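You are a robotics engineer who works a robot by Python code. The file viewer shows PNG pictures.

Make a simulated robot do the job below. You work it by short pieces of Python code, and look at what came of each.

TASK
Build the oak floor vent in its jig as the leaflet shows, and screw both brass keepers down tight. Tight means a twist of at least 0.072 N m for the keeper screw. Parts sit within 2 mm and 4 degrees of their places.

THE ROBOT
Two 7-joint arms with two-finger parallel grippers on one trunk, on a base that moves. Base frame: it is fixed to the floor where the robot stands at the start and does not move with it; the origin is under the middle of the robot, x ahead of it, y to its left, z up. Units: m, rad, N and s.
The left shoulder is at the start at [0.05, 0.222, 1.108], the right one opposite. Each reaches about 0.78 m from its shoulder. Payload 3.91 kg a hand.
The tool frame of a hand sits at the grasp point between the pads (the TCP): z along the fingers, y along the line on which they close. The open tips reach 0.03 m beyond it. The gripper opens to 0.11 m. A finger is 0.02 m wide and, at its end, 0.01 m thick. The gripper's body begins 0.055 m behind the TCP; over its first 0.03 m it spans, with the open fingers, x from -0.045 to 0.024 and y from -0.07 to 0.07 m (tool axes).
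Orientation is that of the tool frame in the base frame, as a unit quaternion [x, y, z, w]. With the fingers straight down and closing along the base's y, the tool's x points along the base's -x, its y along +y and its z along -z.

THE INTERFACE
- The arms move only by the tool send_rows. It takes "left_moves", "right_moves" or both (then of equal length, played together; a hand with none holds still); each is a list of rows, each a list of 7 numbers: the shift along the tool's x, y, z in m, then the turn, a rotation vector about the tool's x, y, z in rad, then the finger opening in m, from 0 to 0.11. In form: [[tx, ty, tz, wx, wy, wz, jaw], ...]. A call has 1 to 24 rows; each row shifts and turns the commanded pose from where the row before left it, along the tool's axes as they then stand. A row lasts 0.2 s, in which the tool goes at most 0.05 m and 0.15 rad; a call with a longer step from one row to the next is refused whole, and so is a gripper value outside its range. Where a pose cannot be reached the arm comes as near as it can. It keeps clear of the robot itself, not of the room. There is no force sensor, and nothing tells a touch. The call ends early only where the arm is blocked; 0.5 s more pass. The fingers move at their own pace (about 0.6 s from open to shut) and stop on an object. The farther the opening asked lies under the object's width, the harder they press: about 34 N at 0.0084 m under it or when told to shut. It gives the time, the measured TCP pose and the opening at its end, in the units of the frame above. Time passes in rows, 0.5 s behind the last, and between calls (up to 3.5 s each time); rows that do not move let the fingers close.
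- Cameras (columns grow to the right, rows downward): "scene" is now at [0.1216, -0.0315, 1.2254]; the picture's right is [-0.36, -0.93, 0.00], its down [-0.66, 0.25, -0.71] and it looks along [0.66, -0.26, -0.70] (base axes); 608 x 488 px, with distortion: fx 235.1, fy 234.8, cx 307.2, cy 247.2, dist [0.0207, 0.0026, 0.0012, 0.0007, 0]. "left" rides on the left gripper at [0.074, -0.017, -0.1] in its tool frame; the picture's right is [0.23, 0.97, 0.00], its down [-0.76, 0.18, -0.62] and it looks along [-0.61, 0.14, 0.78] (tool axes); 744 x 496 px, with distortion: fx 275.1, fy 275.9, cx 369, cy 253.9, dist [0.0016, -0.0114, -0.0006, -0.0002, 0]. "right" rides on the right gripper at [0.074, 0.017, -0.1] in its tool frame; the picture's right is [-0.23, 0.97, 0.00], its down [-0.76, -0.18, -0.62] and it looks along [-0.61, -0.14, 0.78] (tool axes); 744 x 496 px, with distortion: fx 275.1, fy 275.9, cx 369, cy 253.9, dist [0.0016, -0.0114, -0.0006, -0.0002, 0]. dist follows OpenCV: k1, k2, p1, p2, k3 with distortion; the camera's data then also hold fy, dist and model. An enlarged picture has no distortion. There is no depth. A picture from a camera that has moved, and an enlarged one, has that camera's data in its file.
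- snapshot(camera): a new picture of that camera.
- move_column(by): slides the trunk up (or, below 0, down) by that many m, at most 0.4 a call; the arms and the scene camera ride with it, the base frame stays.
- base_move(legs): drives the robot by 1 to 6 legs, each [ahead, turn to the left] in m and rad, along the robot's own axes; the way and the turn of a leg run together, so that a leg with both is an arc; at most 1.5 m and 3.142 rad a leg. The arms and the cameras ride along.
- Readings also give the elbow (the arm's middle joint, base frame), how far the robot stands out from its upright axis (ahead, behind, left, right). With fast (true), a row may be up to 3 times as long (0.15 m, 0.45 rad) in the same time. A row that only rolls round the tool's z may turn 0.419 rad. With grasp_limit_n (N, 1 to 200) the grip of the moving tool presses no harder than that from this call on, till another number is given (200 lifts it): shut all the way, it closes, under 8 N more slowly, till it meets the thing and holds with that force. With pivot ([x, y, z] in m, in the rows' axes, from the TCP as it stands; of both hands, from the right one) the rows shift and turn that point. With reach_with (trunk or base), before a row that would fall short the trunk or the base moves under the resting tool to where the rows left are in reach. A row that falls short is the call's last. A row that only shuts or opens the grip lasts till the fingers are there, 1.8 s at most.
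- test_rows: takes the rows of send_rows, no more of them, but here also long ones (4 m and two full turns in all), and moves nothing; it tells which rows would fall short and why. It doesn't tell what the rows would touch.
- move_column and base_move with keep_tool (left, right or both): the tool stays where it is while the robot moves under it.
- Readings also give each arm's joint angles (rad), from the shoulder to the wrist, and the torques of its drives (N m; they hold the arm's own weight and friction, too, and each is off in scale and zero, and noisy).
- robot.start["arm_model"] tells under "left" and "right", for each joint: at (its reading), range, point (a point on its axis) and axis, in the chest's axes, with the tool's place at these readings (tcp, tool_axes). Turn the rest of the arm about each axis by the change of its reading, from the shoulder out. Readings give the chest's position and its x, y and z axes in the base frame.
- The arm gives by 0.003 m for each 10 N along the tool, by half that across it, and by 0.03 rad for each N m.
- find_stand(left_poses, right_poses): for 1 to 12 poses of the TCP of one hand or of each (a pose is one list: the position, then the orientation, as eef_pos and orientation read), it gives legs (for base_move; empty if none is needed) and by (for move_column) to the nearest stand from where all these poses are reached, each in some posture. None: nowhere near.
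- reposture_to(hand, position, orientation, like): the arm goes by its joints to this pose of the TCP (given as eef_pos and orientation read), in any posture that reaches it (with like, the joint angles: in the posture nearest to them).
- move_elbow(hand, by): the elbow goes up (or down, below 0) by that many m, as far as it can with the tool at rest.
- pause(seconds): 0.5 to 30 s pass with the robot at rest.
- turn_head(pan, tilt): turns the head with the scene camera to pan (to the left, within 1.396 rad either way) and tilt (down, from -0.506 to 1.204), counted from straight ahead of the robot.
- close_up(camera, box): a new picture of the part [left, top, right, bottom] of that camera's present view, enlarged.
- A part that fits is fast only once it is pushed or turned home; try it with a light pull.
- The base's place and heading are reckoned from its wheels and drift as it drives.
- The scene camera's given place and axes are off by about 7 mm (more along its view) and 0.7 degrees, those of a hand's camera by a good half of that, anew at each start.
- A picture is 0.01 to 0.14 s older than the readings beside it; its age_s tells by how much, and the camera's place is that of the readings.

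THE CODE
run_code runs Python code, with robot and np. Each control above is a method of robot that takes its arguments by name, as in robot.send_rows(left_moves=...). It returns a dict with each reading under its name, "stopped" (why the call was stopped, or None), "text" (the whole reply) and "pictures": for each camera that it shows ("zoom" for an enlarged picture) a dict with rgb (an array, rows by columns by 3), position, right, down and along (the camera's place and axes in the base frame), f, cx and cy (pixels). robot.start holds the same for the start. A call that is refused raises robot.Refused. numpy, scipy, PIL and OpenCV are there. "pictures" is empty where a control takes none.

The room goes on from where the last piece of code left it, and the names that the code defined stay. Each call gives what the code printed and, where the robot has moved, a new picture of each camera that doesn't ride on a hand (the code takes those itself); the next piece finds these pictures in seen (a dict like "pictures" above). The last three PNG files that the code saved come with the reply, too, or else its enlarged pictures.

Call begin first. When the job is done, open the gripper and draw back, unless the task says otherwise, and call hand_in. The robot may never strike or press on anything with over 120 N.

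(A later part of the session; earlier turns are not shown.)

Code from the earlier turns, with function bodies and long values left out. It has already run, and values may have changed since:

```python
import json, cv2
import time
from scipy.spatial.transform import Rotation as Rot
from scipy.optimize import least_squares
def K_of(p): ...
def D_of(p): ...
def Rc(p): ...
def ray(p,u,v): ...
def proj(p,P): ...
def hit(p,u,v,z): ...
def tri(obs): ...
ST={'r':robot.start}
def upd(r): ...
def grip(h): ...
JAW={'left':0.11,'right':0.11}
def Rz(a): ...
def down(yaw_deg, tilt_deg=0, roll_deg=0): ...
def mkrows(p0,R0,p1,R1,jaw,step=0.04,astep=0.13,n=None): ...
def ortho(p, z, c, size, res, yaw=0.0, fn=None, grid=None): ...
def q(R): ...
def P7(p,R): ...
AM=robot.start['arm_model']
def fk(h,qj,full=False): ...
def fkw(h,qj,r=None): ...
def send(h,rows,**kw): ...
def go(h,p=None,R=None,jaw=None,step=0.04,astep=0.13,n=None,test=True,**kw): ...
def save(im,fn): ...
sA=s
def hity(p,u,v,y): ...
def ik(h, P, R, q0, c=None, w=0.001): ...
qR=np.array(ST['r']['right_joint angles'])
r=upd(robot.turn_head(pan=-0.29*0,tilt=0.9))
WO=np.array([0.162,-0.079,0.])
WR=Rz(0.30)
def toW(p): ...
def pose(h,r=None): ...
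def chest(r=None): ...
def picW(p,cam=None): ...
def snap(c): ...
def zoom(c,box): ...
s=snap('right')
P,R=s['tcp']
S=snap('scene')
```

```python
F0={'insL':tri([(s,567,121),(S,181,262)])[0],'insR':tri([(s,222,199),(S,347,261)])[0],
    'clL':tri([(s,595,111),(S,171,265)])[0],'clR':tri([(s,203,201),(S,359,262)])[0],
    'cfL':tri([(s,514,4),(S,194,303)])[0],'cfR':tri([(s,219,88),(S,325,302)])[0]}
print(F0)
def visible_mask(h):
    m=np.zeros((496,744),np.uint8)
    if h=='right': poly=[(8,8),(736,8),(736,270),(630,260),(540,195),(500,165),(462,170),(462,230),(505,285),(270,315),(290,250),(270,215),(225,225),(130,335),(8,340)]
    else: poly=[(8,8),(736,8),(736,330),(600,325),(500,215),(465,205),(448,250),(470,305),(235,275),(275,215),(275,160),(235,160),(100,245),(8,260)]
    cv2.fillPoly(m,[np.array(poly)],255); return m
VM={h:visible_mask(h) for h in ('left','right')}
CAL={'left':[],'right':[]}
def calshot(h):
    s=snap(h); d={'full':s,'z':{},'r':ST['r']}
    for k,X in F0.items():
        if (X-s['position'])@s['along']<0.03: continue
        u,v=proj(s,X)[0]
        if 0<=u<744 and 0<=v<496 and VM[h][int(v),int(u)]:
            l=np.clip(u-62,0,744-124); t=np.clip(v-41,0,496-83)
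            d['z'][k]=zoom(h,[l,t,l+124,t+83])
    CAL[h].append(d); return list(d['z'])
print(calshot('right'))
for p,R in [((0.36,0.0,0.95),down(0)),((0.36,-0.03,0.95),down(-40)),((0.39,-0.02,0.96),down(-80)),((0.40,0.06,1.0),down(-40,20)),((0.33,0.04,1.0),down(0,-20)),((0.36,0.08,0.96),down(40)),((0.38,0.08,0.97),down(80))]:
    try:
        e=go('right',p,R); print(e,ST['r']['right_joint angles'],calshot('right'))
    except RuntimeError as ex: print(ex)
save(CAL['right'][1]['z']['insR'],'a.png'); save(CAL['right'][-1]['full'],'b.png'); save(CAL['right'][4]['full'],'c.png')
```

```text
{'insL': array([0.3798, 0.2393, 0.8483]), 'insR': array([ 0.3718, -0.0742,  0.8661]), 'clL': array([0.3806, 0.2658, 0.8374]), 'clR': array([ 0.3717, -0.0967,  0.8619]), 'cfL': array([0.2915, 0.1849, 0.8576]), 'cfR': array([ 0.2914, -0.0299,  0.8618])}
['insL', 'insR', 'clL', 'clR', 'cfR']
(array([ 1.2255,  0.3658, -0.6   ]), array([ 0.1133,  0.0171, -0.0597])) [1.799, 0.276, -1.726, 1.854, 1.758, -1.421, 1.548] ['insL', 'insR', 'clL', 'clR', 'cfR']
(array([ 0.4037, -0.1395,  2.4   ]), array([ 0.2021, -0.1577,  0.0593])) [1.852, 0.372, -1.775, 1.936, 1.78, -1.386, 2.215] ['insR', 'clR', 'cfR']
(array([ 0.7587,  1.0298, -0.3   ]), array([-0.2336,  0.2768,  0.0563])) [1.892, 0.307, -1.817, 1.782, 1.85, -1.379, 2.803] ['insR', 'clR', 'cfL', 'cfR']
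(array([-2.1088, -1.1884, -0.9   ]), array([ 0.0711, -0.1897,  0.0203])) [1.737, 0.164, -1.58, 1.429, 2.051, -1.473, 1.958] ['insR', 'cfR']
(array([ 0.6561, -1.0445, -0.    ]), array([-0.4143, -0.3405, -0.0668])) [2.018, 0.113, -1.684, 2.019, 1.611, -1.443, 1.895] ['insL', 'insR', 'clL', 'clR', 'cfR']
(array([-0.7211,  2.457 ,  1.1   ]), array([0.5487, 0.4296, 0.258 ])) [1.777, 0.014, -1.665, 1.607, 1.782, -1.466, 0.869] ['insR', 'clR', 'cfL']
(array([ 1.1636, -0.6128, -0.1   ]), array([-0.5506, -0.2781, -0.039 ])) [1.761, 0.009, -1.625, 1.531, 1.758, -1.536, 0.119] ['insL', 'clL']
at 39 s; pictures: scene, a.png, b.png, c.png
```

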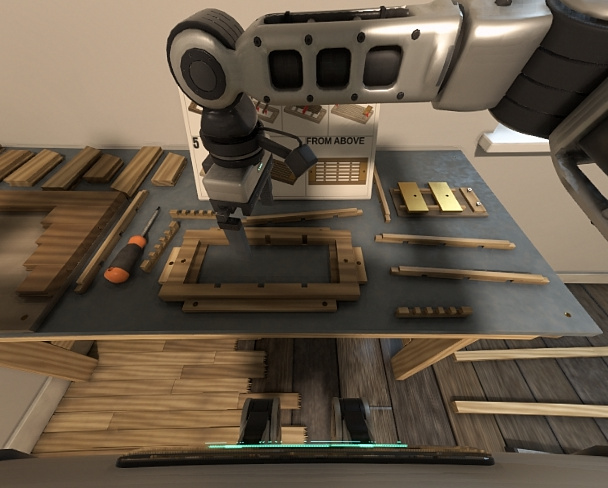

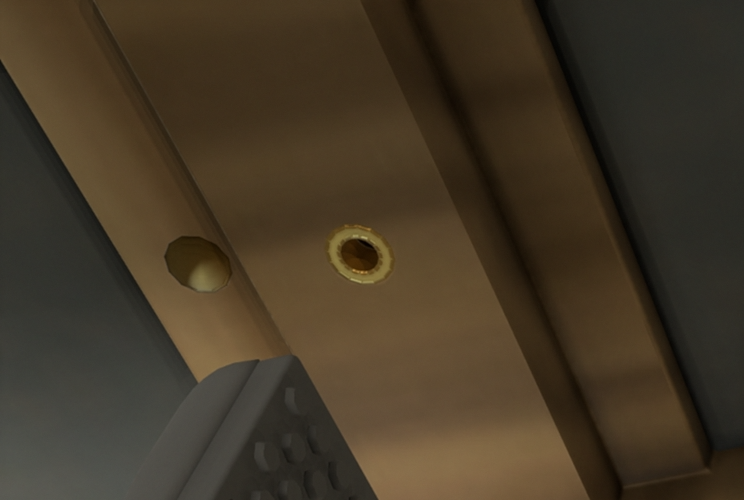

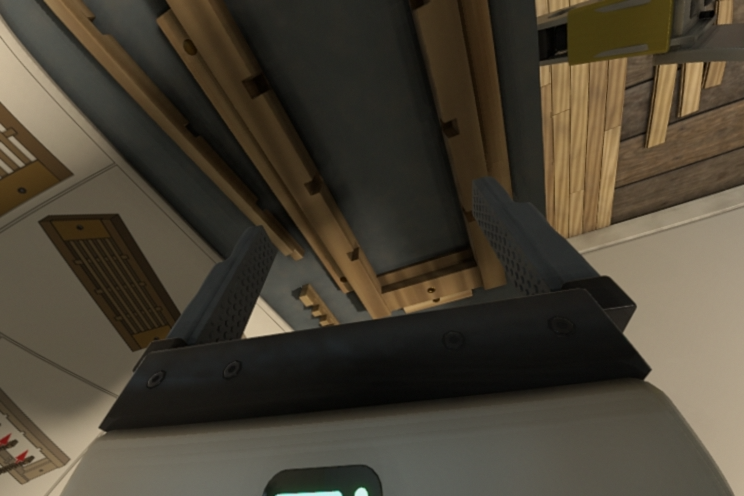

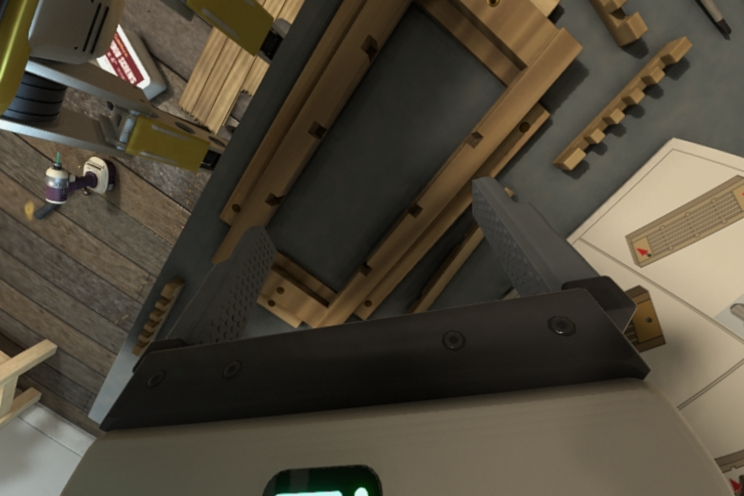

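```python
from scipy import ndimage as ndi
from scipy.optimize import minimize
def o2w(c,size,res,u,v,z,yaw=0):
    W=int(size[0]/res); H=int(size[1]/res)
    lx=-(v-H/2)*res; ly=-(u-W/2)*res
    cs,sn=np.cos(np.radians(yaw)),np.sin(np.radians(yaw))
    return np.array([c[0]+cs*lx-sn*ly,c[1]+sn*lx+cs*ly,z])
def find_circle(p,X,rad,search=0.008,res=0.0001,rtol=0.1,half=None):
    half=half or (search+rad*1.5); size=(2*half,2*half)
    im=ortho(p,X[2],X,size,res); g=np.log(im.astype(np.float32)+8)
    g=cv2.GaussianBlur(g,(0,0),1.2)
    gx=cv2.Sobel(g,cv2.CV_32F,1,0,ksize=3); gy=cv2.Sobel(g,cv2.CV_32F,0,1,ksize=3)
    th=np.linspace(0,2*np.pi,72,endpoint=False); H,W=im.shape[:2]
    best=None
    for rr in rad/res*np.linspace(1-rtol,1+rtol,5):
        acc=np.zeros((H,W),np.float32)
        for t in th[::2]:
            e=np.sqrt(np.abs(gx*np.cos(t)+gy*np.sin(t)).sum(2)).astype(np.float32)
            acc+=cv2.warpAffine(e,np.float32([[1,0,-rr*np.cos(t)],[0,1,-rr*np.sin(t)]]),(W,H))
        yy,xx=np.mgrid[:H,:W]; acc[(xx-W/2)**2+(yy-H/2)**2>(search/res)**2]=0
        j=np.unravel_index(acc.argmax(),acc.shape)
        if best is None or acc[j]>best[0]: best=(acc[j],j[1],j[0],rr)
    def sc(x):
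        xs=x[0]+x[2]*np.cos(th); ys=x[1]+x[2]*np.sin(th); e=0
        for ch in range(3):
            e=e+np.abs(ndi.map_coordinates(gx[...,ch],[ys,xs],order=1)*np.cos(th)+ndi.map_coordinates(gy[...,ch],[ys,xs],order=1)*np.sin(th))
        return -np.sqrt(e).mean()
    x0=np.array(best[1:],float)
    o=minimize(sc,x0,method='Nelder-Mead',options=dict(initial_simplex=np.vstack([x0,x0+np.eye(3)]),xatol=0.02))
    Y=o2w(X,size,res,o.x[0],o.x[1],X[2])
    vis=im.copy()
    for t in th[::3]: cv2.circle(vis,(int(round(o.x[0]+o.x[2]*np.cos(t))),int(round(o.x[1]+o.x[2]*np.sin(t)))),1,(255,0,0),-1)
    return Y,o.x[2]*res,-o.fun,vis
def tile(ims,cols,sz=None,labels=None):
    if sz: ims=[cv2.resize(i,sz,interpolation=cv2.INTER_AREA) for i in ims]
    h,w=ims[0].shape[:2]; rows=(len(ims)+cols-1)//cols
    T=np.zeros((rows*h,cols*w,3),np.uint8)
    for i,m in enumerate(ims):
        m=m.copy()
        if labels: cv2.putText(m,str(labels[i]),(3,14),cv2.FONT_HERSHEY_SIMPLEX,0.45,(255,255,0),1)
        T[i//cols*h:i//cols*h+m.shape[0],i%cols*w:i%cols*w+m.shape[1]]=m
    return T
F1={'insL':np.array([0.374,0.236,0.862]),'insR':np.array([0.372,-0.075,0.862]),'clL':np.array([0.374,0.258,0.853]),'clR':np.array([0.372,-0.098,0.853]),'cfL':np.array([0.292,0.187,0.853]),'cfR':np.array([0.291,-0.03,0.853])}
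ims=[];lb=[]
for i,d in enumerate(CAL['right']):
    for k,z in d['z'].items():
        ims.append(ortho(z,F1[k][2],F1[k],(0.04,0.04),0.0002)); lb.append(f'{i} {k}')
save(tile(ims,7,labels=lb),'a.png')
```

```text
at 39 s; pictures: a.png
```

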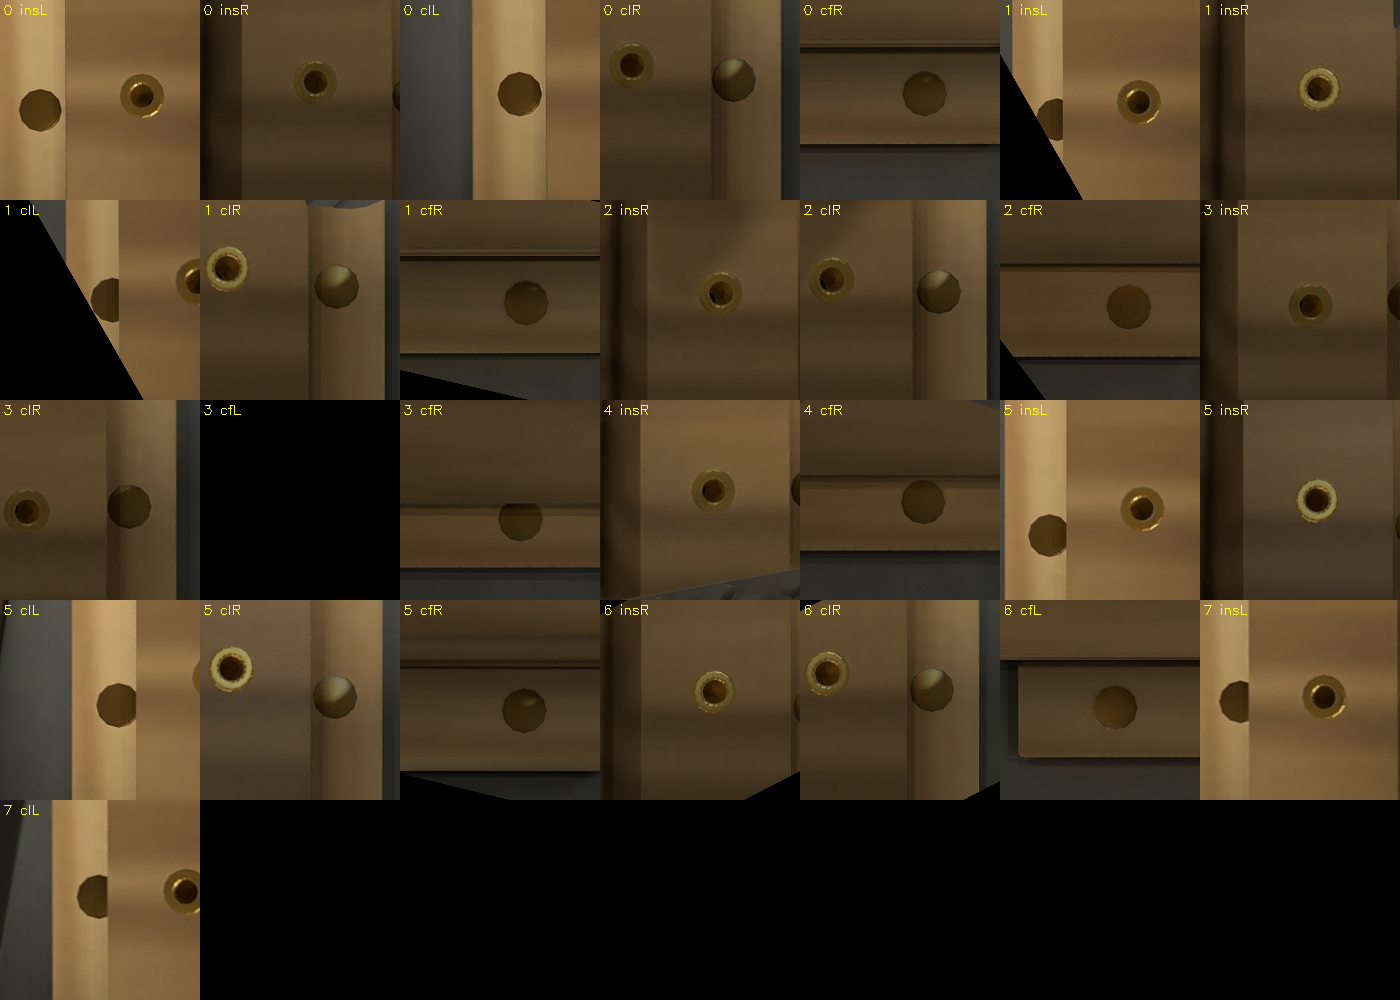

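```python
F0={'insL':np.array([0.374,0.228,0.862]),'insR':np.array([0.373,-0.078,0.862]),'clL':np.array([0.374,0.254,0.853]),'clR':np.array([0.373,-0.104,0.853]),'cfL':np.array([0.291,0.184,0.853]),'cfR':np.array([0.290,-0.035,0.853]),'cbL':np.array([0.457,0.184,0.853]),'cbR':np.array([0.456,-0.035,0.853])}
CMD={h:pose(h) for h in ('left','right')}
LOG={'left':[],'right':[]}
def err(h):
    p1,R1=pose(h); p,R=CMD[h]
    return np.r_[(p1-p)*1000, np.degrees(Rot.from_matrix(R1@R.T).as_rotvec())]
def go(h,p=None,R=None,jaw=None,step=0.04,astep=0.13,n=None,test=True,**kw):
    p0,R0=CMD[h]
    p=p0 if p is None else np.array(p,float)
    if R is None: R=R0
    j=JAW[h] if jaw is None else jaw
    rows=mkrows(p0,R0,p,R,j,step,astep,n)
    if test:
        t=robot.test_rows(**{h+'_moves':rows[:24]})
        if 'every row is in reach' not in t['text']:
            raise RuntimeError(t['text'])
    JAW[h]=j
    r=send(h,rows,**kw)
    CMD[h]=(p,R)
    if r['stopped']:
        CMD[h]=pose(h); raise RuntimeError('stopped: '+str(r['stopped']))
    e=err(h); LOG[h].append(e); return np.round(e,2)
def hold(h,n=2):
    send(h,[[0,0,0,0,0,0,JAW[h]]]*n); return np.round(err(h),2)
for p,R in [((0.40,0.10,0.97),down(45,15)),((0.40,0.10,1.02),down(10,0,20)),((0.40,0.05,1.02),down(0,0,-20)),((0.40,0.05,1.03),down(-10,15)),((0.40,-0.04,0.93),down(-13,0)),((0.42,-0.10,0.95),down(-85,0)),((0.38,-0.12,0.95),down(-70,-20)),((0.36,-0.06,0.92),down(-13,-15)),((0.36,0.12,0.93),down(-13,0)),((0.40,0.0,0.94),down(70,0)),((0.40,-0.03,0.97),down(110,0))]:
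    try:
        e=go('right',p,R); e2=hold('right'); print(e,e2,ST['r']['right_joint angles'],calshot('right'))
    except RuntimeError as ex: print(ex)
```

```text
[-0.14 -0.18 -2.    0.16  0.28  0.05] [-0.17 -0.08 -2.1   0.22  0.18  0.06] [1.738, -0.229, -1.682, 1.061, 1.915, -1.751, 0.497] ['insR', 'cfL', 'cbL', 'cbR']
[-0.64  0.09 -0.    0.07 -0.11 -0.12] [-1.09 -1.51 -0.    0.23  0.16 -0.17] [1.951, -0.305, -1.749, 1.105, 1.897, -1.805, 1.175] ['insL', 'insR', 'clL', 'clR', 'cbR']
[-0.1  -0.4  -0.9   0.59  0.21 -0.07] [ 0.1  -0.03 -0.9   0.27  0.05 -0.1 ] [1.805, 0.316, -1.571, 1.71, 1.866, -1.264, 1.391] ['insL', 'insR', 'clL', 'clR', 'cfR', 'cbL']
[-0.53 -0.02 -1.4   0.27  0.14  0.09] [-0.65  0.05 -1.3   0.29  0.03  0.2 ] [1.857, 0.079, -1.627, 1.323, 2.117, -1.642, 1.428] ['insL', 'insR', 'clL', 'clR', 'cfR', 'cbR']
[-2.4  -0.41 -1.    0.12 -0.11  0.17] [-2.18 -0.44 -0.5   0.11  0.    0.17] [1.81, 0.379, -1.829, 1.813, 1.752, -1.356, 1.611] ['insL', 'insR', 'clR', 'cbR']
[ 0.08  1.13  0.2   0.13  0.19 -0.47] [ 0.13  0.62  0.2   0.32  0.06 -0.15] [1.93, 0.531, -1.925, 1.826, 1.84, -1.337, 2.693] ['insR', 'clR', 'cfR', 'cbR']
[-1.8  -0.83 -0.4   0.48 -0.02 -0.06] [-1.8  -0.83 -0.2   0.55  0.07 -0.16] [2.025, 0.421, -1.998, 2.018, 1.712, -1.506, 2.71] ['insR', 'clR']
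[ 1.27  1.34 -0.9   0.42  0.14  0.32] [ 1.04  1.06 -1.2   0.44  0.37  0.09] [1.932, 0.389, -1.96, 2.145, 1.477, -1.276, 1.972] ['insR', 'clR', 'cbR']
[-1.2  -0.11  0.1  -0.01  0.23 -0.3 ] [-1.17 -0.21 -0.    0.12 -0.11 -0.3 ] [1.791, -0.134, -1.773, 1.473, 1.817, -1.365, 1.792] ['insL', 'clL', 'clR', 'cfR']
[-0.16  1.74 -0.4   0.17  0.32  0.17] [-0.12  1.96 -0.6   0.25  0.24 -0.09] [1.735, 0.262, -1.71, 1.705, 1.721, -1.452, 0.202] ['insR', 'cbR']
[-0.49  0.34 -1.2   0.31  0.36  0.19] [-0.4   0.37 -1.3   0.31  0.36  0.11] [1.754, 0.367, -1.637, 1.77, 1.745, -1.532, -0.527] ['insR', 'clR', 'cfR', 'cbR']
at 63 s; pictures: scene, 183_zoom.png, 184_zoom.png, 185_zoom.png
```

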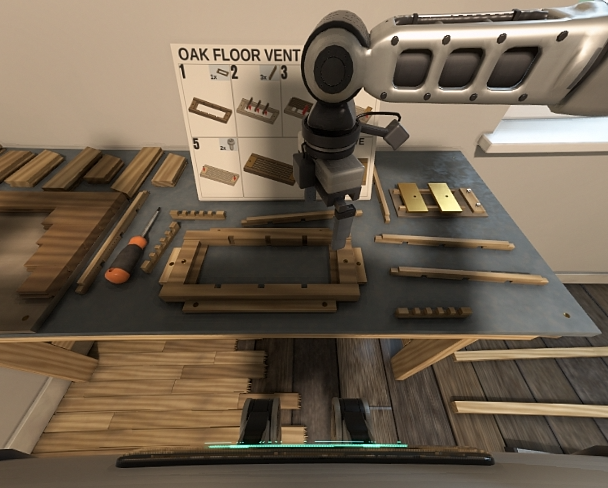

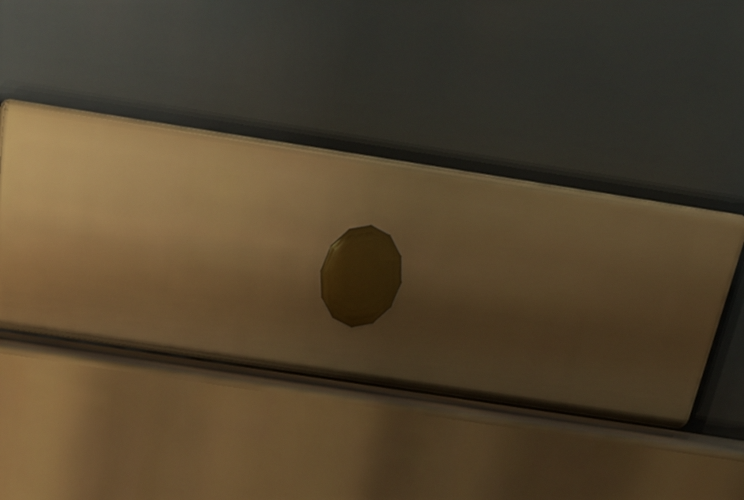

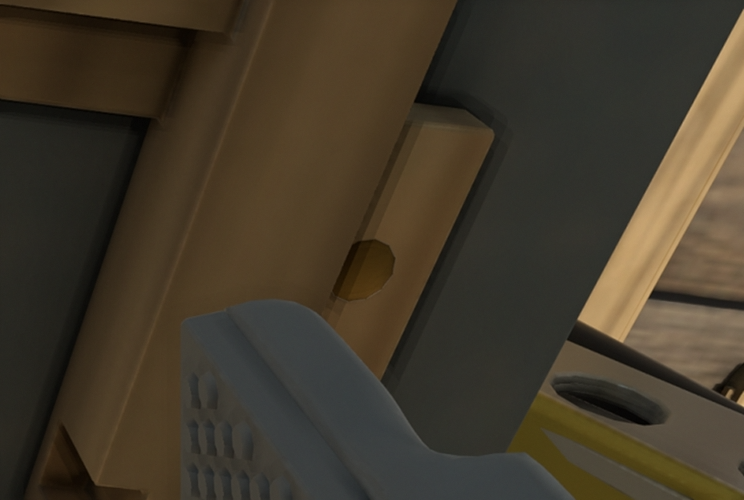

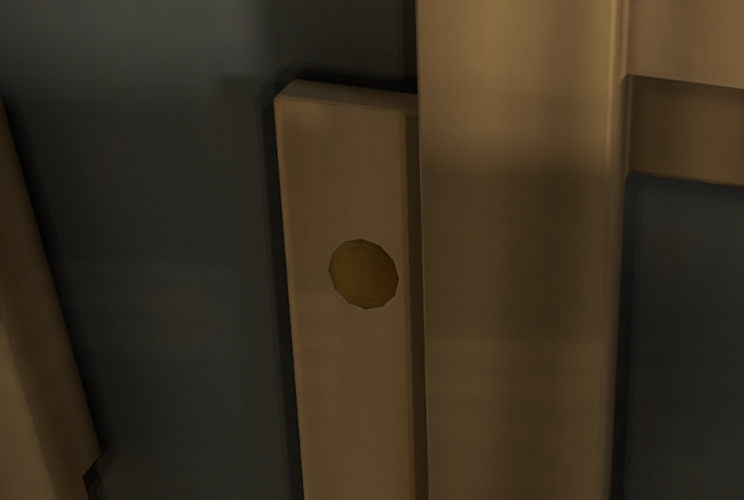

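```python
def fitall(h):
    ims=[];lb=[];O=[]
    for i,d in enumerate(CAL[h]):
        for k,z in d['z'].items():
            Y,rr,scv,vis=find_circle(z,F0[k],0.00435,search=0.006,res=0.00015,rtol=0.05)
            O.append(dict(i=i,k=k,uv=proj(z,Y)[0],z=z,r=rr,sc=scv)); ims.append(vis); lb.append(f'{len(O)-1}:{i} {k}')
    return O,tile(ims,12,(125,125),lb)
t0=time.time()
OBS={}
OBS['right'],T=fitall('right'); save(T,'a.png'); print(time.time()-t0)
```

```text
18.392677307128906
at 63 s; pictures: a.png
```

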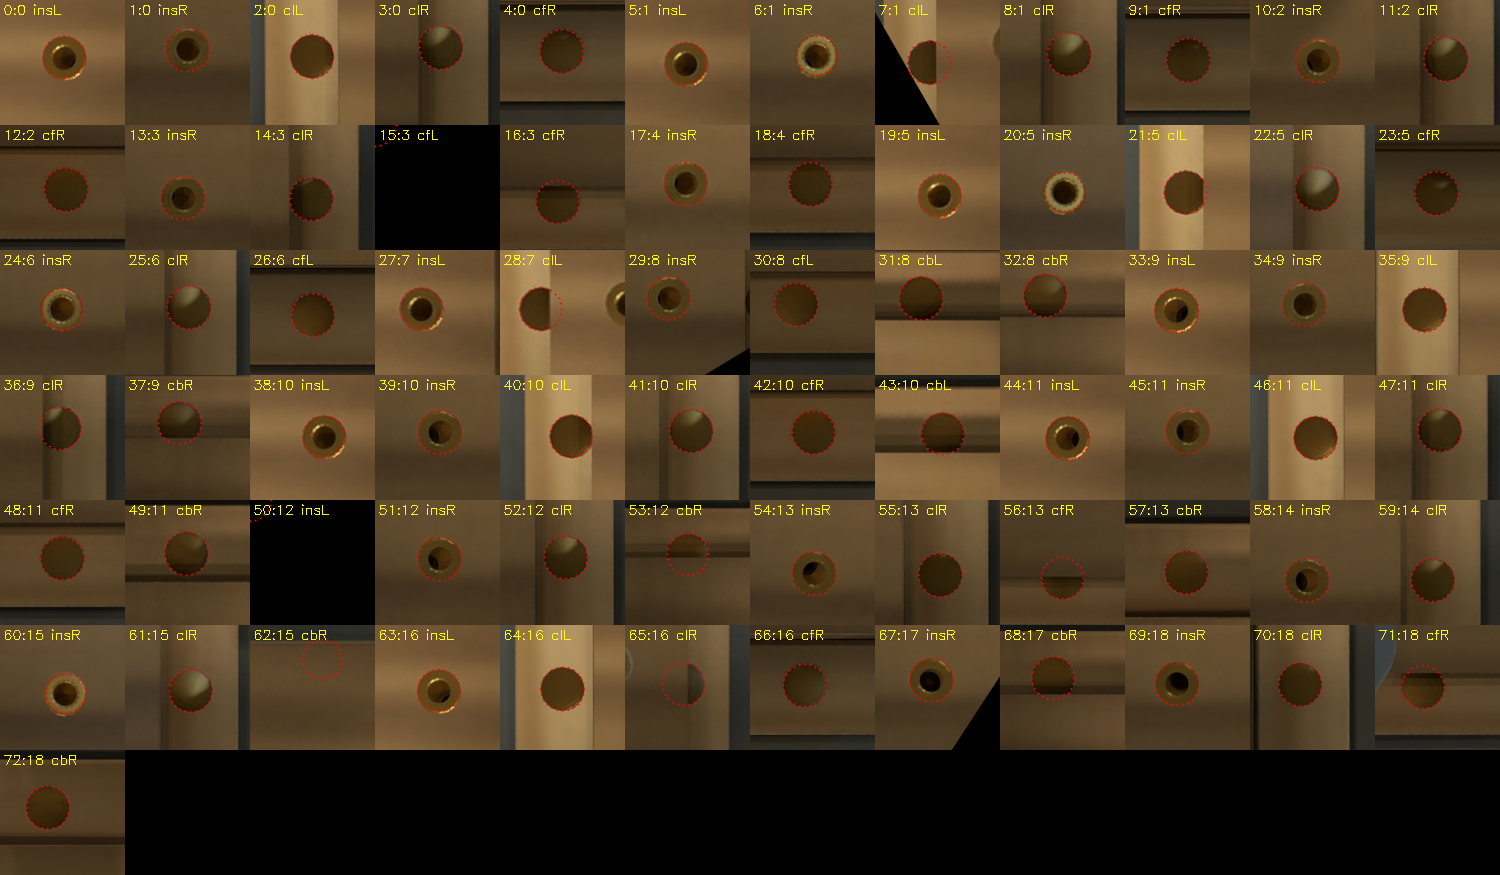

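```python
OBS['right']=[o for j,o in enumerate(OBS['right']) if j not in (7,15,28,50,53,56,62,65)]
# nominal mount from the mean of the given data
def nominal(h):
    ts=[];Rs=[]
    for d in CAL[h]:
        s=d['full']; P,R=s['tcp']; ts.append(R.T@(s['position']-P)); Rs.append(R.T@Rc(s))
    RR=Rot.from_matrix(np.array(Rs)); m=RR.mean()
    print('mount sd',np.std(ts,0)*1000,np.degrees((RR*m.inv()).as_rotvec().std(0)))
    return np.mean(ts,0),m.as_matrix()
NOM={'right':nominal('right')}; print(NOM)
def tcp_src(h,d,src):
    s=d['full']
    if src=='tcp': return s['tcp']
    if src=='cam':
        R=Rc(s)@NOM[h][1].T; return s['position']-R@NOM[h][0],R
    if src=='fk': return fkw(h,d['r'][h+'_joint angles'],d['r'])
    if src=='avg':
        a_=tcp_src(h,d,'tcp'); b_=tcp_src(h,d,'cam'); return (a_[0]+b_[0])/2,Rot.from_matrix([a_[1],b_[1]]).mean().as_matrix()
def withpose(z,pos,R):
    d=dict(z); d['position']=pos; d['right'],d['down'],d['along']=R.T; return d
keys=list(F0)
def ba(h,src,verbose=True):
    T=[tcp_src(h,d,src) for d in CAL[h]]
    def f(x):
        t=NOM[h][0]+x[:3]; Rm=NOM[h][1]@Rot.from_rotvec(x[3:6]).as_matrix(); X=x[6:].reshape(-1,3); out=[]
        for o in OBS[h]:
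            P,R=T[o['i']]; c=withpose(o['z'],P+R@t,R@Rm); Xk=X[keys.index(o['k'])]
            dep=(Xk-c['position'])@c['along']
            out+=list((proj(c,Xk)[0]-o['uv'])/o['z']['f']*dep*1000)
        return np.array(out)
    x0=np.r_[np.zeros(6),np.array([F0[k] for k in keys]).ravel()]
    s=least_squares(f,x0,x_scale=0.001); e=f(s.x)
    print(src,'rms mm',e.std().round(3),'dt',s.x[:3]*1000,'dr',np.degrees(s.x[3:6]))
    if verbose: print(dict(zip(keys,s.x[6:].reshape(-1,3))))
    return s.x
for src in ('tcp','cam','fk','avg'): x=ba('right',src)
```

```text
mount sd [0.9954 0.7349 0.9411] [0.0686 0.095  0.0633]
{'right': (array([ 0.0735,  0.0171, -0.0994]), array([[-0.2274, -0.7616, -0.6069],
       [ 0.9738, -0.1777, -0.1419],
       [ 0.0003, -0.6233,  0.782 ]]))}
tcp rms mm 0.528 dt [1.8635 1.4678 1.3358] dr [0.1273 0.0501 0.3008]
{'insL': array([0.3729, 0.2316, 0.8585]), 'insR': array([ 0.3717, -0.0766,  0.8578]), 'clL': array([0.3729, 0.2579, 0.8502]), 'clR': array([ 0.3717, -0.103 ,  0.8492]), 'cfL': array([0.289 , 0.1881, 0.8498]), 'cfR': array([ 0.2878, -0.0325,  0.8499]), 'cbL': array([0.4538, 0.1835, 0.8571]), 'cbR': array([ 0.456 , -0.0326,  0.8498])}
cam rms mm 0.626 dt [0.5283 2.3119 3.7729] dr [ 0.1292 -0.2496  0.1539]
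{'insL': array([0.3735, 0.2293, 0.8584]), 'insR': array([ 0.3725, -0.0769,  0.8572]), 'clL': array([0.3736, 0.2552, 0.8501]), 'clR': array([ 0.3723, -0.1027,  0.8497]), 'cfL': array([0.2888, 0.19  , 0.8423]), 'cfR': array([ 0.2891, -0.0327,  0.8487]), 'cbL': array([0.4608, 0.1901, 0.8417]), 'cbR': array([ 0.4564, -0.0335,  0.8483])}
fk rms mm 0.576 dt [1.3696 2.5921 2.216 ] dr [ 0.1106 -0.1339  0.1351]
{'insL': array([0.3728, 0.2314, 0.8579]), 'insR': array([ 0.3724, -0.0768,  0.8568]), 'clL': array([0.3735, 0.2586, 0.8476]), 'clR': array([ 0.3724, -0.1028,  0.8488]), 'cfL': array([0.2895, 0.185 , 0.8538]), 'cfR': array([ 0.288 , -0.0324,  0.8487]), 'cbL': array([0.4605, 0.1914, 0.84  ]), 'cbR': array([ 0.4565, -0.0332,  0.8488])}
avg rms mm 0.401 dt [1.2058 1.8898 2.5612] dr [ 0.1263 -0.0986  0.2281]
{'insL': array([0.3732, 0.2305, 0.8584]), 'insR': array([ 0.3721, -0.0768,  0.8575]), 'clL': array([0.3733, 0.2565, 0.8501]), 'clR': array([ 0.372 , -0.1028,  0.8494]), 'cfL': array([0.2889, 0.1891, 0.846 ]), 'cfR': array([ 0.2884, -0.0326,  0.8493]), 'cbL': array([0.4573, 0.1868, 0.8495]), 'cbR': array([ 0.4562, -0.033 ,  0.849 ])}
at 63 s; pictures: none, as the robot has not moved
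```

```python
F0={'insL':np.array([0.3732,0.2305,0.858]),'insR':np.array([0.372,-0.0768,0.858]),'clL':np.array([0.3733,0.2565,0.8495]),'clR':np.array([0.372,-0.1028,0.8495]),'cfL':np.array([0.289,0.187,0.8495]),'cfR':np.array([0.2884,-0.0326,0.8495]),'cbL':np.array([0.457,0.187,0.8495]),'cbR':np.array([0.4562,-0.033,0.8495])}
print(go('right',(0.34,-0.38,1.03),down(0)))
def calshot(h):
    s=snap(h); d={'full':s,'z':{},'r':ST['r'],'cmd':CMD[h]}
    for k,X in F0.items():
        if (X-s['position'])@s['along']<0.03: continue
        Q=(X-s['position'])@Rc(s)
        if np.hypot(Q[0],Q[1])/Q[2]>1.7: continue
        u,v=proj(s,X)[0]
        if 0<=u<744 and 0<=v<496 and VM[h][int(v),int(u)]:
            l=np.clip(u-62,0,744-124); t=np.clip(v-41,0,496-83)
            d['z'][k]=zoom(h,[l,t,l+124,t+83])
    CAL[h].append(d); return list(d['z'])
for p,R in [((0.36,0.2,1.0),down(13)),((0.35,0.08,1.0),down(13)),((0.36,0.15,0.95),down(0)),((0.36,0.2,0.93),down(13,-15)),((0.36,0.18,0.95),down(45)),((0.40,0.19,0.96),down(85)),((0.38,0.26,0.95),down(70,-20)),((0.40,0.10,1.0),down(40,20)),((0.33,0.1,1.0),down(0,-20)),((0.40,0.10,1.02),down(0,0,20)),((0.40,0.06,1.02),down(10,0,-20)),((0.40,0.09,1.03),down(10,15)),((0.36,0.02,0.93),down(13,0)),((0.36,0.07,0.96),down(-40)),((0.40,0.12,0.97),down(-45,15)),((0.40,0.15,0.94),down(-70,0)),((0.40,0.19,0.97),down(-110,0)),((0.42,0.2,0.96),down(-20,0))]:
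    try:
        e=go('left',p,R); e2=hold('left'); print(e2,ST['r']['left_joint angles'],calshot('left'))
    except RuntimeError as ex: print(ex)
OBS['left'],T=fitall('left'); save(T,'a.png')
```

```text
[-1.22 -1.52 -3.3   0.18  0.37 -0.3 ]
[-1.71  1.38  0.3   0.14 -0.08  0.18] [1.96, 0.967, -1.742, 2.135, -1.306, 1.585, -1.761] ['insL', 'clL', 'cfL', 'cbL', 'cbR']
[ 1.06 -0.08 -0.    0.14 -0.08  0.18] [1.95, 0.559, -1.693, 2.035, -1.248, 1.504, -1.466] ['insR', 'clR', 'cfL', 'cbL']
[ 1.34 -0.44  0.1   0.34  0.05  0.28] [1.84, 0.796, -1.761, 2.124, -1.412, 1.48, -1.836] ['insL', 'insR', 'clL', 'cfL', 'cbL', 'cbR']
[ 1.42 -0.27 -0.    0.08 -0.04  0.15] [1.845, 0.99, -1.861, 2.342, -1.77, 1.428, -1.548] ['insL', 'clL', 'cbL']
[ 2.04  0.13 -2.3   0.16 -0.04 -0.04] [1.854, 0.899, -1.791, 2.145, -1.424, 1.482, -1.136] ['insL', 'clL', 'cfL', 'cbL']
[ 0.4   1.48 -0.1   0.16  0.02  0.27] [1.892, 0.864, -1.815, 1.984, -1.382, 1.494, -0.569] ['insL', 'clL', 'cfL', 'cbL']
[ 0.66  1.37 -0.3   0.01 -0.22 -0.03] [1.962, 0.949, -1.948, 2.173, -1.656, 1.658, -0.742] ['insL', 'clL']
[ 0.81 -0.2  -0.5  -0.07  0.07  0.27] [1.813, 0.642, -1.66, 1.712, -1.026, 1.532, -1.379] ['insL', 'clL', 'cfL', 'cbR']
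[ 1.99  0.29 -0.    0.05 -0.16 -0.21] [2.007, 0.653, -1.679, 2.37, -1.566, 1.482, -1.429] ['insL', 'insR', 'clL', 'clR', 'cfL', 'cbL']
[ 0.43  0.   -1.3  -0.12 -0.12  0.05] [1.819, 0.789, -1.555, 1.932, -1.201, 1.365, -1.99] ['insL', 'insR', 'clL', 'clR', 'cfL', 'cbR']
[ 0.33  1.76 -0.7   0.22 -0.09  0.06] [2.007, 0.223, -1.803, 1.613, -1.182, 1.785, -1.658] ['insL', 'insR', 'clL', 'cfL', 'cbL', 'cbR']
[ 0.51  0.29  0.7   0.18 -0.23  0.23] [1.902, 0.508, -1.667, 1.634, -1.028, 1.689, -1.824] ['insL', 'insR', 'clL', 'clR', 'cfL', 'cbL']
[ 1.33  1.02 -1.7   0.19  0.17 -0.05] [1.841, 0.332, -1.815, 1.911, -1.374, 1.347, -1.391] ['insL', 'insR', 'clL', 'clR', 'cfL', 'cbR']
[ 1.55  0.7  -1.7   0.38  0.16 -0.04] [1.854, 0.515, -1.744, 2.011, -1.361, 1.447, -2.379] ['insL', 'clL', 'cfR', 'cbL', 'cbR']
[-0.42  0.68 -0.3   0.09  0.01  0.1 ] [1.845, 0.494, -1.775, 1.73, -1.236, 1.705, -2.724] ['insL', 'clL', 'cfR', 'cbL']
left hand would fall short: row 4 (row 4: joint 7 at its end (1 is at the shoulder); short by 0.01 m and 0.122 rad; another posture of the arm reaches the last pose; with reach_with the robot looks for a place from which the rows are in reach)
left hand would fall short: row 3, 4, 5, 6, 7, 8, 9 (row 3: joint 7 at its end (1 is at the shoulder); short by 0.003 m and 0.052 rad; another posture of the arm reaches the last pose; with reach_with the robot looks for a place from which the rows are in reach)
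[ 0.04  1.74  0.5   0.12  0.23 -0.15] [1.883, 0.855, -1.817, 1.899, -1.379, 1.503, -2.478] ['insL', 'clL', 'cbL', 'cbR']
at 98 s; pictures: scene, a.png
```

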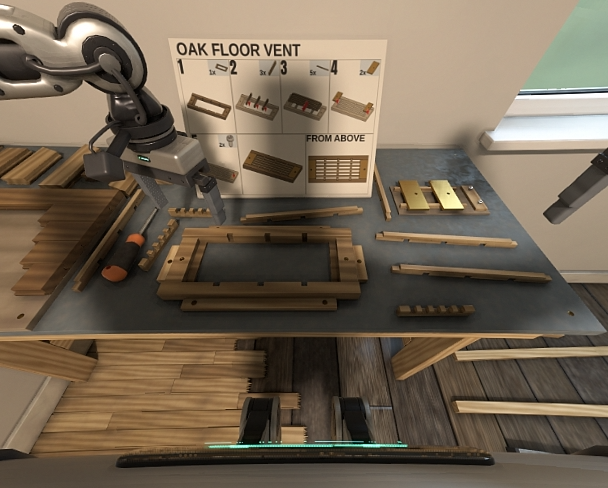

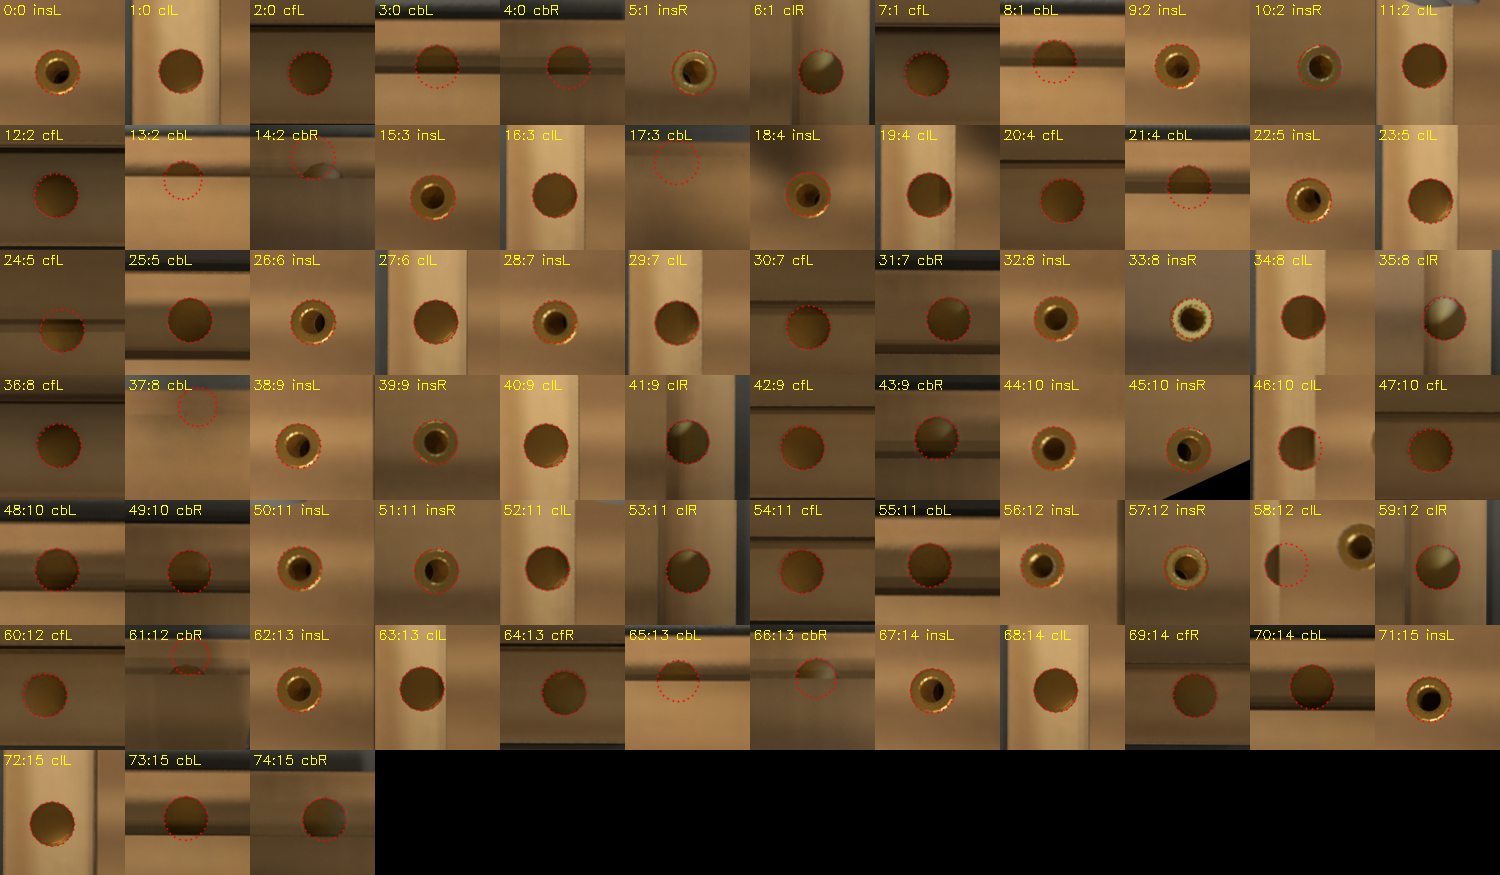

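```python
OBS['left']=[o for j,o in enumerate(OBS['left']) if j not in (3,4,8,13,14,17,37,58,61,65,66,21,24)]
NOM['left']=nominal('left'); print(NOM['left'])
def fuse(h,s,r):
    a_=pose(h,r); R=Rc(s)@NOM[h][1].T; b_=(s['position']-R@NOM[h][0],R); c_=fkw(h,r[h+'_joint angles'],r)
    return np.mean([a_[0],b_[0],c_[0]],0),Rot.from_matrix([a_[1],b_[1],c_[1]]).mean().as_matrix(),(a_,b_,c_)
HS=('left','right')
TT={h:[fuse(h,d['full'],d['r']) for d in CAL[h]] for h in HS}
nV={h:len(CAL[h]) for h in HS}
def unpack(x):
    M={};V={};k=0
    for h in HS:
        M[h]=(NOM[h][0]+x[k:k+3],NOM[h][1]@Rot.from_rotvec(x[k+3:k+6]).as_matrix()); k+=6
    X=x[k:k+24].reshape(-1,3); k+=24
    for h in HS:
        V[h]=x[k:k+6*nV[h]].reshape(-1,6); k+=6*nV[h]
    return M,X,V
def fj(x,split=False):
    M,X,V=unpack(x); out=[]; pri=[]
    for h in HS:
        cams=[]
        for i in range(nV[h]):
            P=TT[h][i][0]+V[h][i,:3]; R=Rot.from_rotvec(V[h][i,3:]).as_matrix()@TT[h][i][1]
            cams.append((P+R@M[h][0],R@M[h][1]))
        for o in OBS[h]:
            c,R=cams[o['i']]; Q=(X[keys.index(o['k'])]-c)@R; z=o['z']
            out+=[(Q[0]/Q[2]*z['f']+z['cx']-o['uv'][0])/0.7,(Q[1]/Q[2]*z['f']+z['cy']-o['uv'][1])/0.7]
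        pri+=list((V[h]/np.array([0.0004]*3+[0.001]*3)).ravel())
    return (np.array(out),np.array(pri)) if split else np.r_[out,pri]
x0=np.r_[np.zeros(12),np.array([F0[k] for k in keys]).ravel(),np.zeros(6*sum(nV.values()))]
sol=least_squares(fj,x0,x_scale=0.001,loss='soft_l1',f_scale=2)
M,X,V=unpack(sol.x); e,pr=fj(sol.x,True); print(e.std()*0.7,pr.std())
cov=np.linalg.inv(sol.jac.T@sol.jac); print('sd',np.sqrt(np.diag(cov))[:18]*1000)
for h in HS:
    print(h,M[h][0],np.degrees(Rot.from_matrix(NOM[h][1].T@M[h][1]).as_rotvec()),V[h].mean(0)*1000,V[h].std(0)*1000)
    for j,n in enumerate(('tcp','cam','fk')):
        dd=np.array([np.r_[TT[h][i][2][j][0]-TT[h][i][0]-V[h][i,:3],Rot.from_matrix(TT[h][i][2][j][1]@TT[h][i][1].T).as_rotvec()-V[h][i,3:]] for i in range(nV[h])])*1000
        print('  ',n,dd.mean(0),dd.std(0))
dd=np.array([np.r_[CAL['left'][i]['cmd'][0]-TT['left'][i][0]-V['left'][i,:3],Rot.from_matrix(CAL['left'][i]['cmd'][1]@TT['left'][i][1].T).as_rotvec()-V['left'][i,3:]] for i in range(nV['left'])])*1000
print('cmd',dd.mean(0),dd.std(0))
FX=dict(zip(keys,X)); print(FX); MOUNT=M
```

```text
mount sd [0.711  0.7651 0.89  ] [0.0899 0.0788 0.0918]
(array([ 0.074 , -0.0176, -0.1007]), array([[ 0.227 , -0.7615, -0.6071],
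       [ 0.9739,  0.1774,  0.1416],
       [-0.0001, -0.6234,  0.7819]]))
0.3619756956654978 0.5361107396389501
sd [0.2734 0.2613 0.4223 1.0491 0.8964 0.8647 0.2575 0.2237 0.4178 1.0072 0.8494 0.8475 0.1946 0.2211 0.4272 0.1549 0.1732 0.4181]
left [ 0.0712 -0.0181 -0.0993] [ 0.2509  0.134  -0.1257] [ 0.053  -0.014  -0.0287  0.0343  0.0093  0.0097] [0.2639 0.2735 0.3533 0.4725 0.1954 0.3181]
   tcp [0.1443 0.2077 0.0547 0.053  0.1191 0.1123] [0.3827 0.4493 0.6586 1.0067 0.9381 1.1357]
   cam [-0.1141 -0.0204  0.0214 -0.0838  0.1206  0.063 ] [0.473  0.5578 0.4708 0.6247 0.7501 0.9426]
   fk [-0.1892 -0.1453  0.0102 -0.0722 -0.2676 -0.2043] [0.5394 0.431  0.6623 0.77   0.7836 0.9109]
right [ 0.0748  0.0194 -0.0977] [ 0.1544 -0.0714  0.0529] [-0.0441  0.0238  0.0263 -0.0143 -0.006   0.009 ] [0.2549 0.2297 0.276  0.2985 0.1891 0.2761]
   tcp [-0.1047  0.0223  0.1145  0.0677 -0.0941  0.0203] [0.4532 0.4836 0.6066 0.8972 0.8726 0.6886]
   cam [ 0.1649 -0.1554  0.0466  0.0468 -0.0622 -0.029 ] [0.5935 0.6453 0.5553 0.6981 0.9301 0.7866]
   fk [ 0.0721  0.0615 -0.2399 -0.0716  0.1742 -0.0183] [0.582  0.4123 0.6085 0.8392 0.7133 0.9436]
cmd [-0.592  -0.4079  0.5109 -2.2103  0.5129 -1.2222] [0.7297 0.4465 0.6438 1.7916 2.1348 1.7377]
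{'insL': array([0.3726, 0.2311, 0.8582]), 'insR': array([ 0.3723, -0.0766,  0.8581]), 'clL': array([0.3726, 0.2572, 0.8501]), 'clR': array([ 0.3723, -0.1027,  0.8499]), 'cfL': array([0.2885, 0.1871, 0.8501]), 'cfR': array([ 0.2884, -0.0326,  0.8499]), 'cbL': array([0.4565, 0.1871, 0.8501]), 'cbR': array([ 0.4563, -0.0328,  0.85  ])}
at 98 s; pictures: none, as the robot has not moved
```

```python
CMD['left']=(CMD['left'][0]+np.array([0.6,0.4,-0.5])*1e-3,Rot.from_rotvec([0.0022,-0.0005,0.0012]).as_matrix()@CMD['left'][1])
m=np.mean(LOG['right'],0); print(m)
CMD['right']=(CMD['right'][0]+m[:3]*1e-3,Rot.from_rotvec(np.radians(m[3:])).as_matrix()@CMD['right'][1])
LOG={'left':[],'right':[]}
LAST={}
def cal(h,s,r=None):
    r=r or ST['r']; P,R,_=fuse(h,s,r)
    d=withpose(s,P+R@MOUNT[h][0],R@MOUNT[h][1]); d['tcp']=(P,R); return d
def look(h):
    s=cal(h,snap(h)); LAST[h]=s; return s
def zoomb(h,box):
    z=zoom(h,box); s=LAST[h]; d=withpose(z,s['position'],Rc(s)); d['tcp']=s['tcp']; return d
def zoomP(h,X,w=124):
    u,v=proj(LAST[h],X)[0]; hh=w*2/3
    l=np.clip(u-w/2,0,744-w); t=np.clip(v-hh/2,0,496-hh)
    return zoomb(h,[l,t,l+w,t+hh])
def terr(h):
    P,R=LAST[h]['tcp']; p,Rr=CMD[h]
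    return np.round(np.r_[(P-p)*1000,np.degrees(Rot.from_matrix(R@Rr.T).as_rotvec())],2)
def gridded(im,c,size,res,step=0.005,yaw=0):
    # tick marks with work-frame coordinates (mm) for yaw=0, else local
    im=im.copy(); H,W=im.shape[:2]
    c0=c if yaw==0 else (0,0)
    for x in np.arange(np.ceil((c0[0]-size[1]/2)/step),np.floor((c0[0]+size[1]/2)/step)+1)*step:
        v=int(round(H/2-(x-c0[0])/res)); cv2.line(im,(0,v),(8,v),(0,255,255),1); cv2.putText(im,f'{x*1000:.0f}',(10,v+4),cv2.FONT_HERSHEY_SIMPLEX,0.38,(0,255,255),1)
    for y in np.arange(np.ceil((c0[1]-size[0]/2)/step),np.floor((c0[1]+size[0]/2)/step)+1)*step:
        u=int(round(W/2-(y-c0[1])/res)); cv2.line(im,(u,0),(u,8),(0,255,255),1); cv2.putText(im,f'{y*1000:.0f}',(u-10,20),cv2.FONT_HERSHEY_SIMPLEX,0.38,(0,255,255),1)
    return im
def bright(im,g=None):
    im=im['rgb'] if isinstance(im,dict) else im
    g=g or min(3.0,225/max(1,np.percentile(im,99))); return np.clip(im.astype(float)*g,0,255).astype(np.uint8)
print(go('left',(0.40,0.16,0.93),down(13,10))); s1=look('left'); print(terr('left'))
A1=zoomP('left',(0.425,0.155,0.86)); A2=zoomP('left',(0.325,0.155,0.86))
save(s1,'a.png'); save(bright(A1),'b.png'); save(bright(A2),'c.png')
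```

```text
[-0.6107  0.0971 -0.9333  0.2393  0.1668 -0.0293]
[ 1.97  0.35 -1.1   0.3   0.19  0.13]
[ 1.15  0.02 -0.94  0.27  0.19  0.16]
at 99 s; pictures: scene, a.png, b.png, c.png
```

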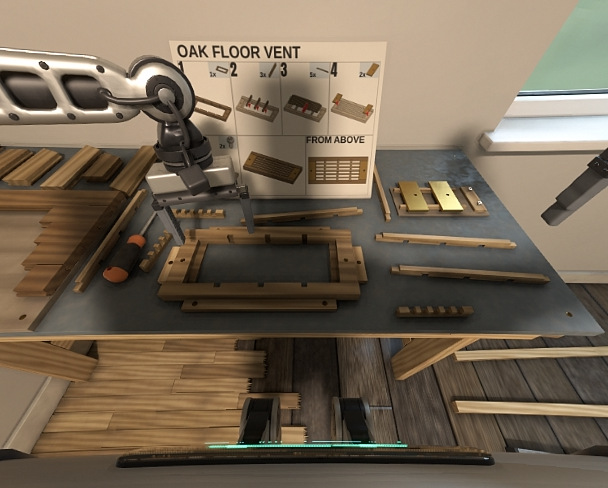

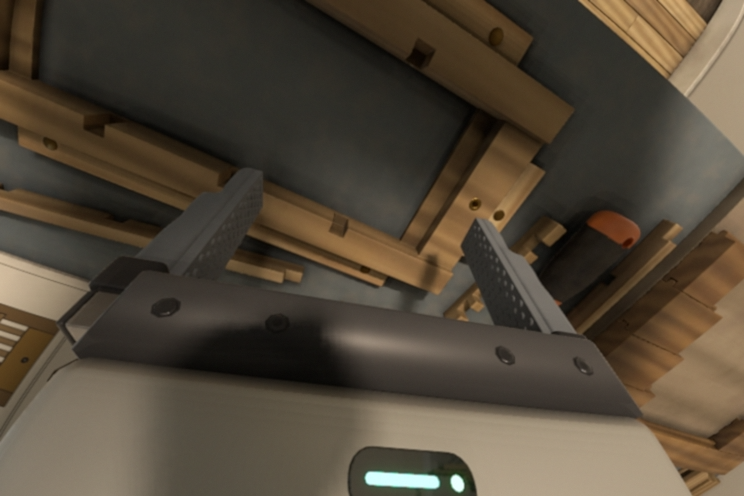

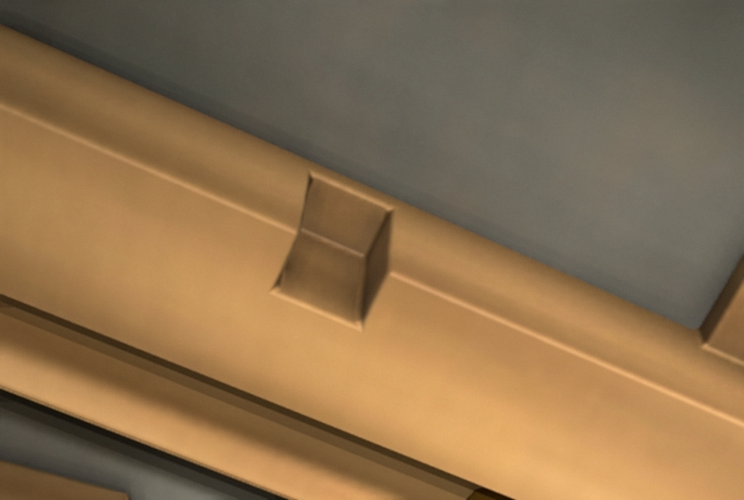

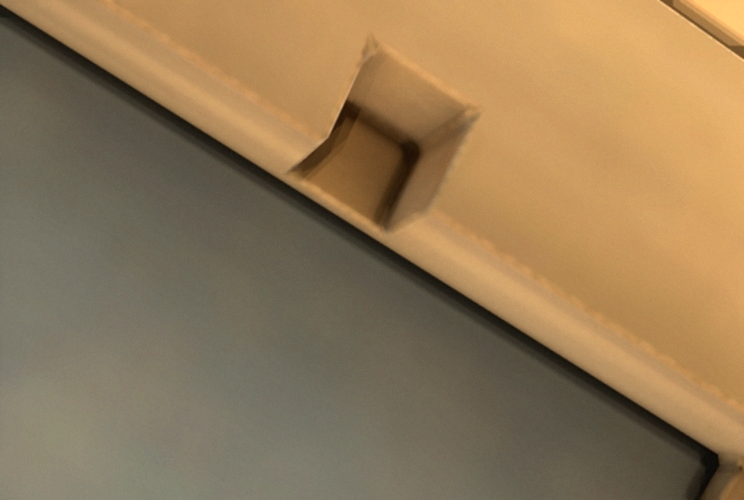

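```python
print(go('left',(0.375,0.20,0.93),down(90,10))); s2=look('left'); print(terr('left'))
B1=zoomP('left',(0.425,0.155,0.86)); B2=zoomP('left',(0.325,0.155,0.86))
save(s2,'a.png'); save(bright(B1),'b.png'); save(bright(B2),'c.png')
```

```text
[ 1.89 -0.2   0.2  -0.01 -0.02  0.13]
[ 0.53  0.31 -0.13 -0.04 -0.04  0.12]
at 102 s; pictures: scene, a.png, b.png, c.png
```

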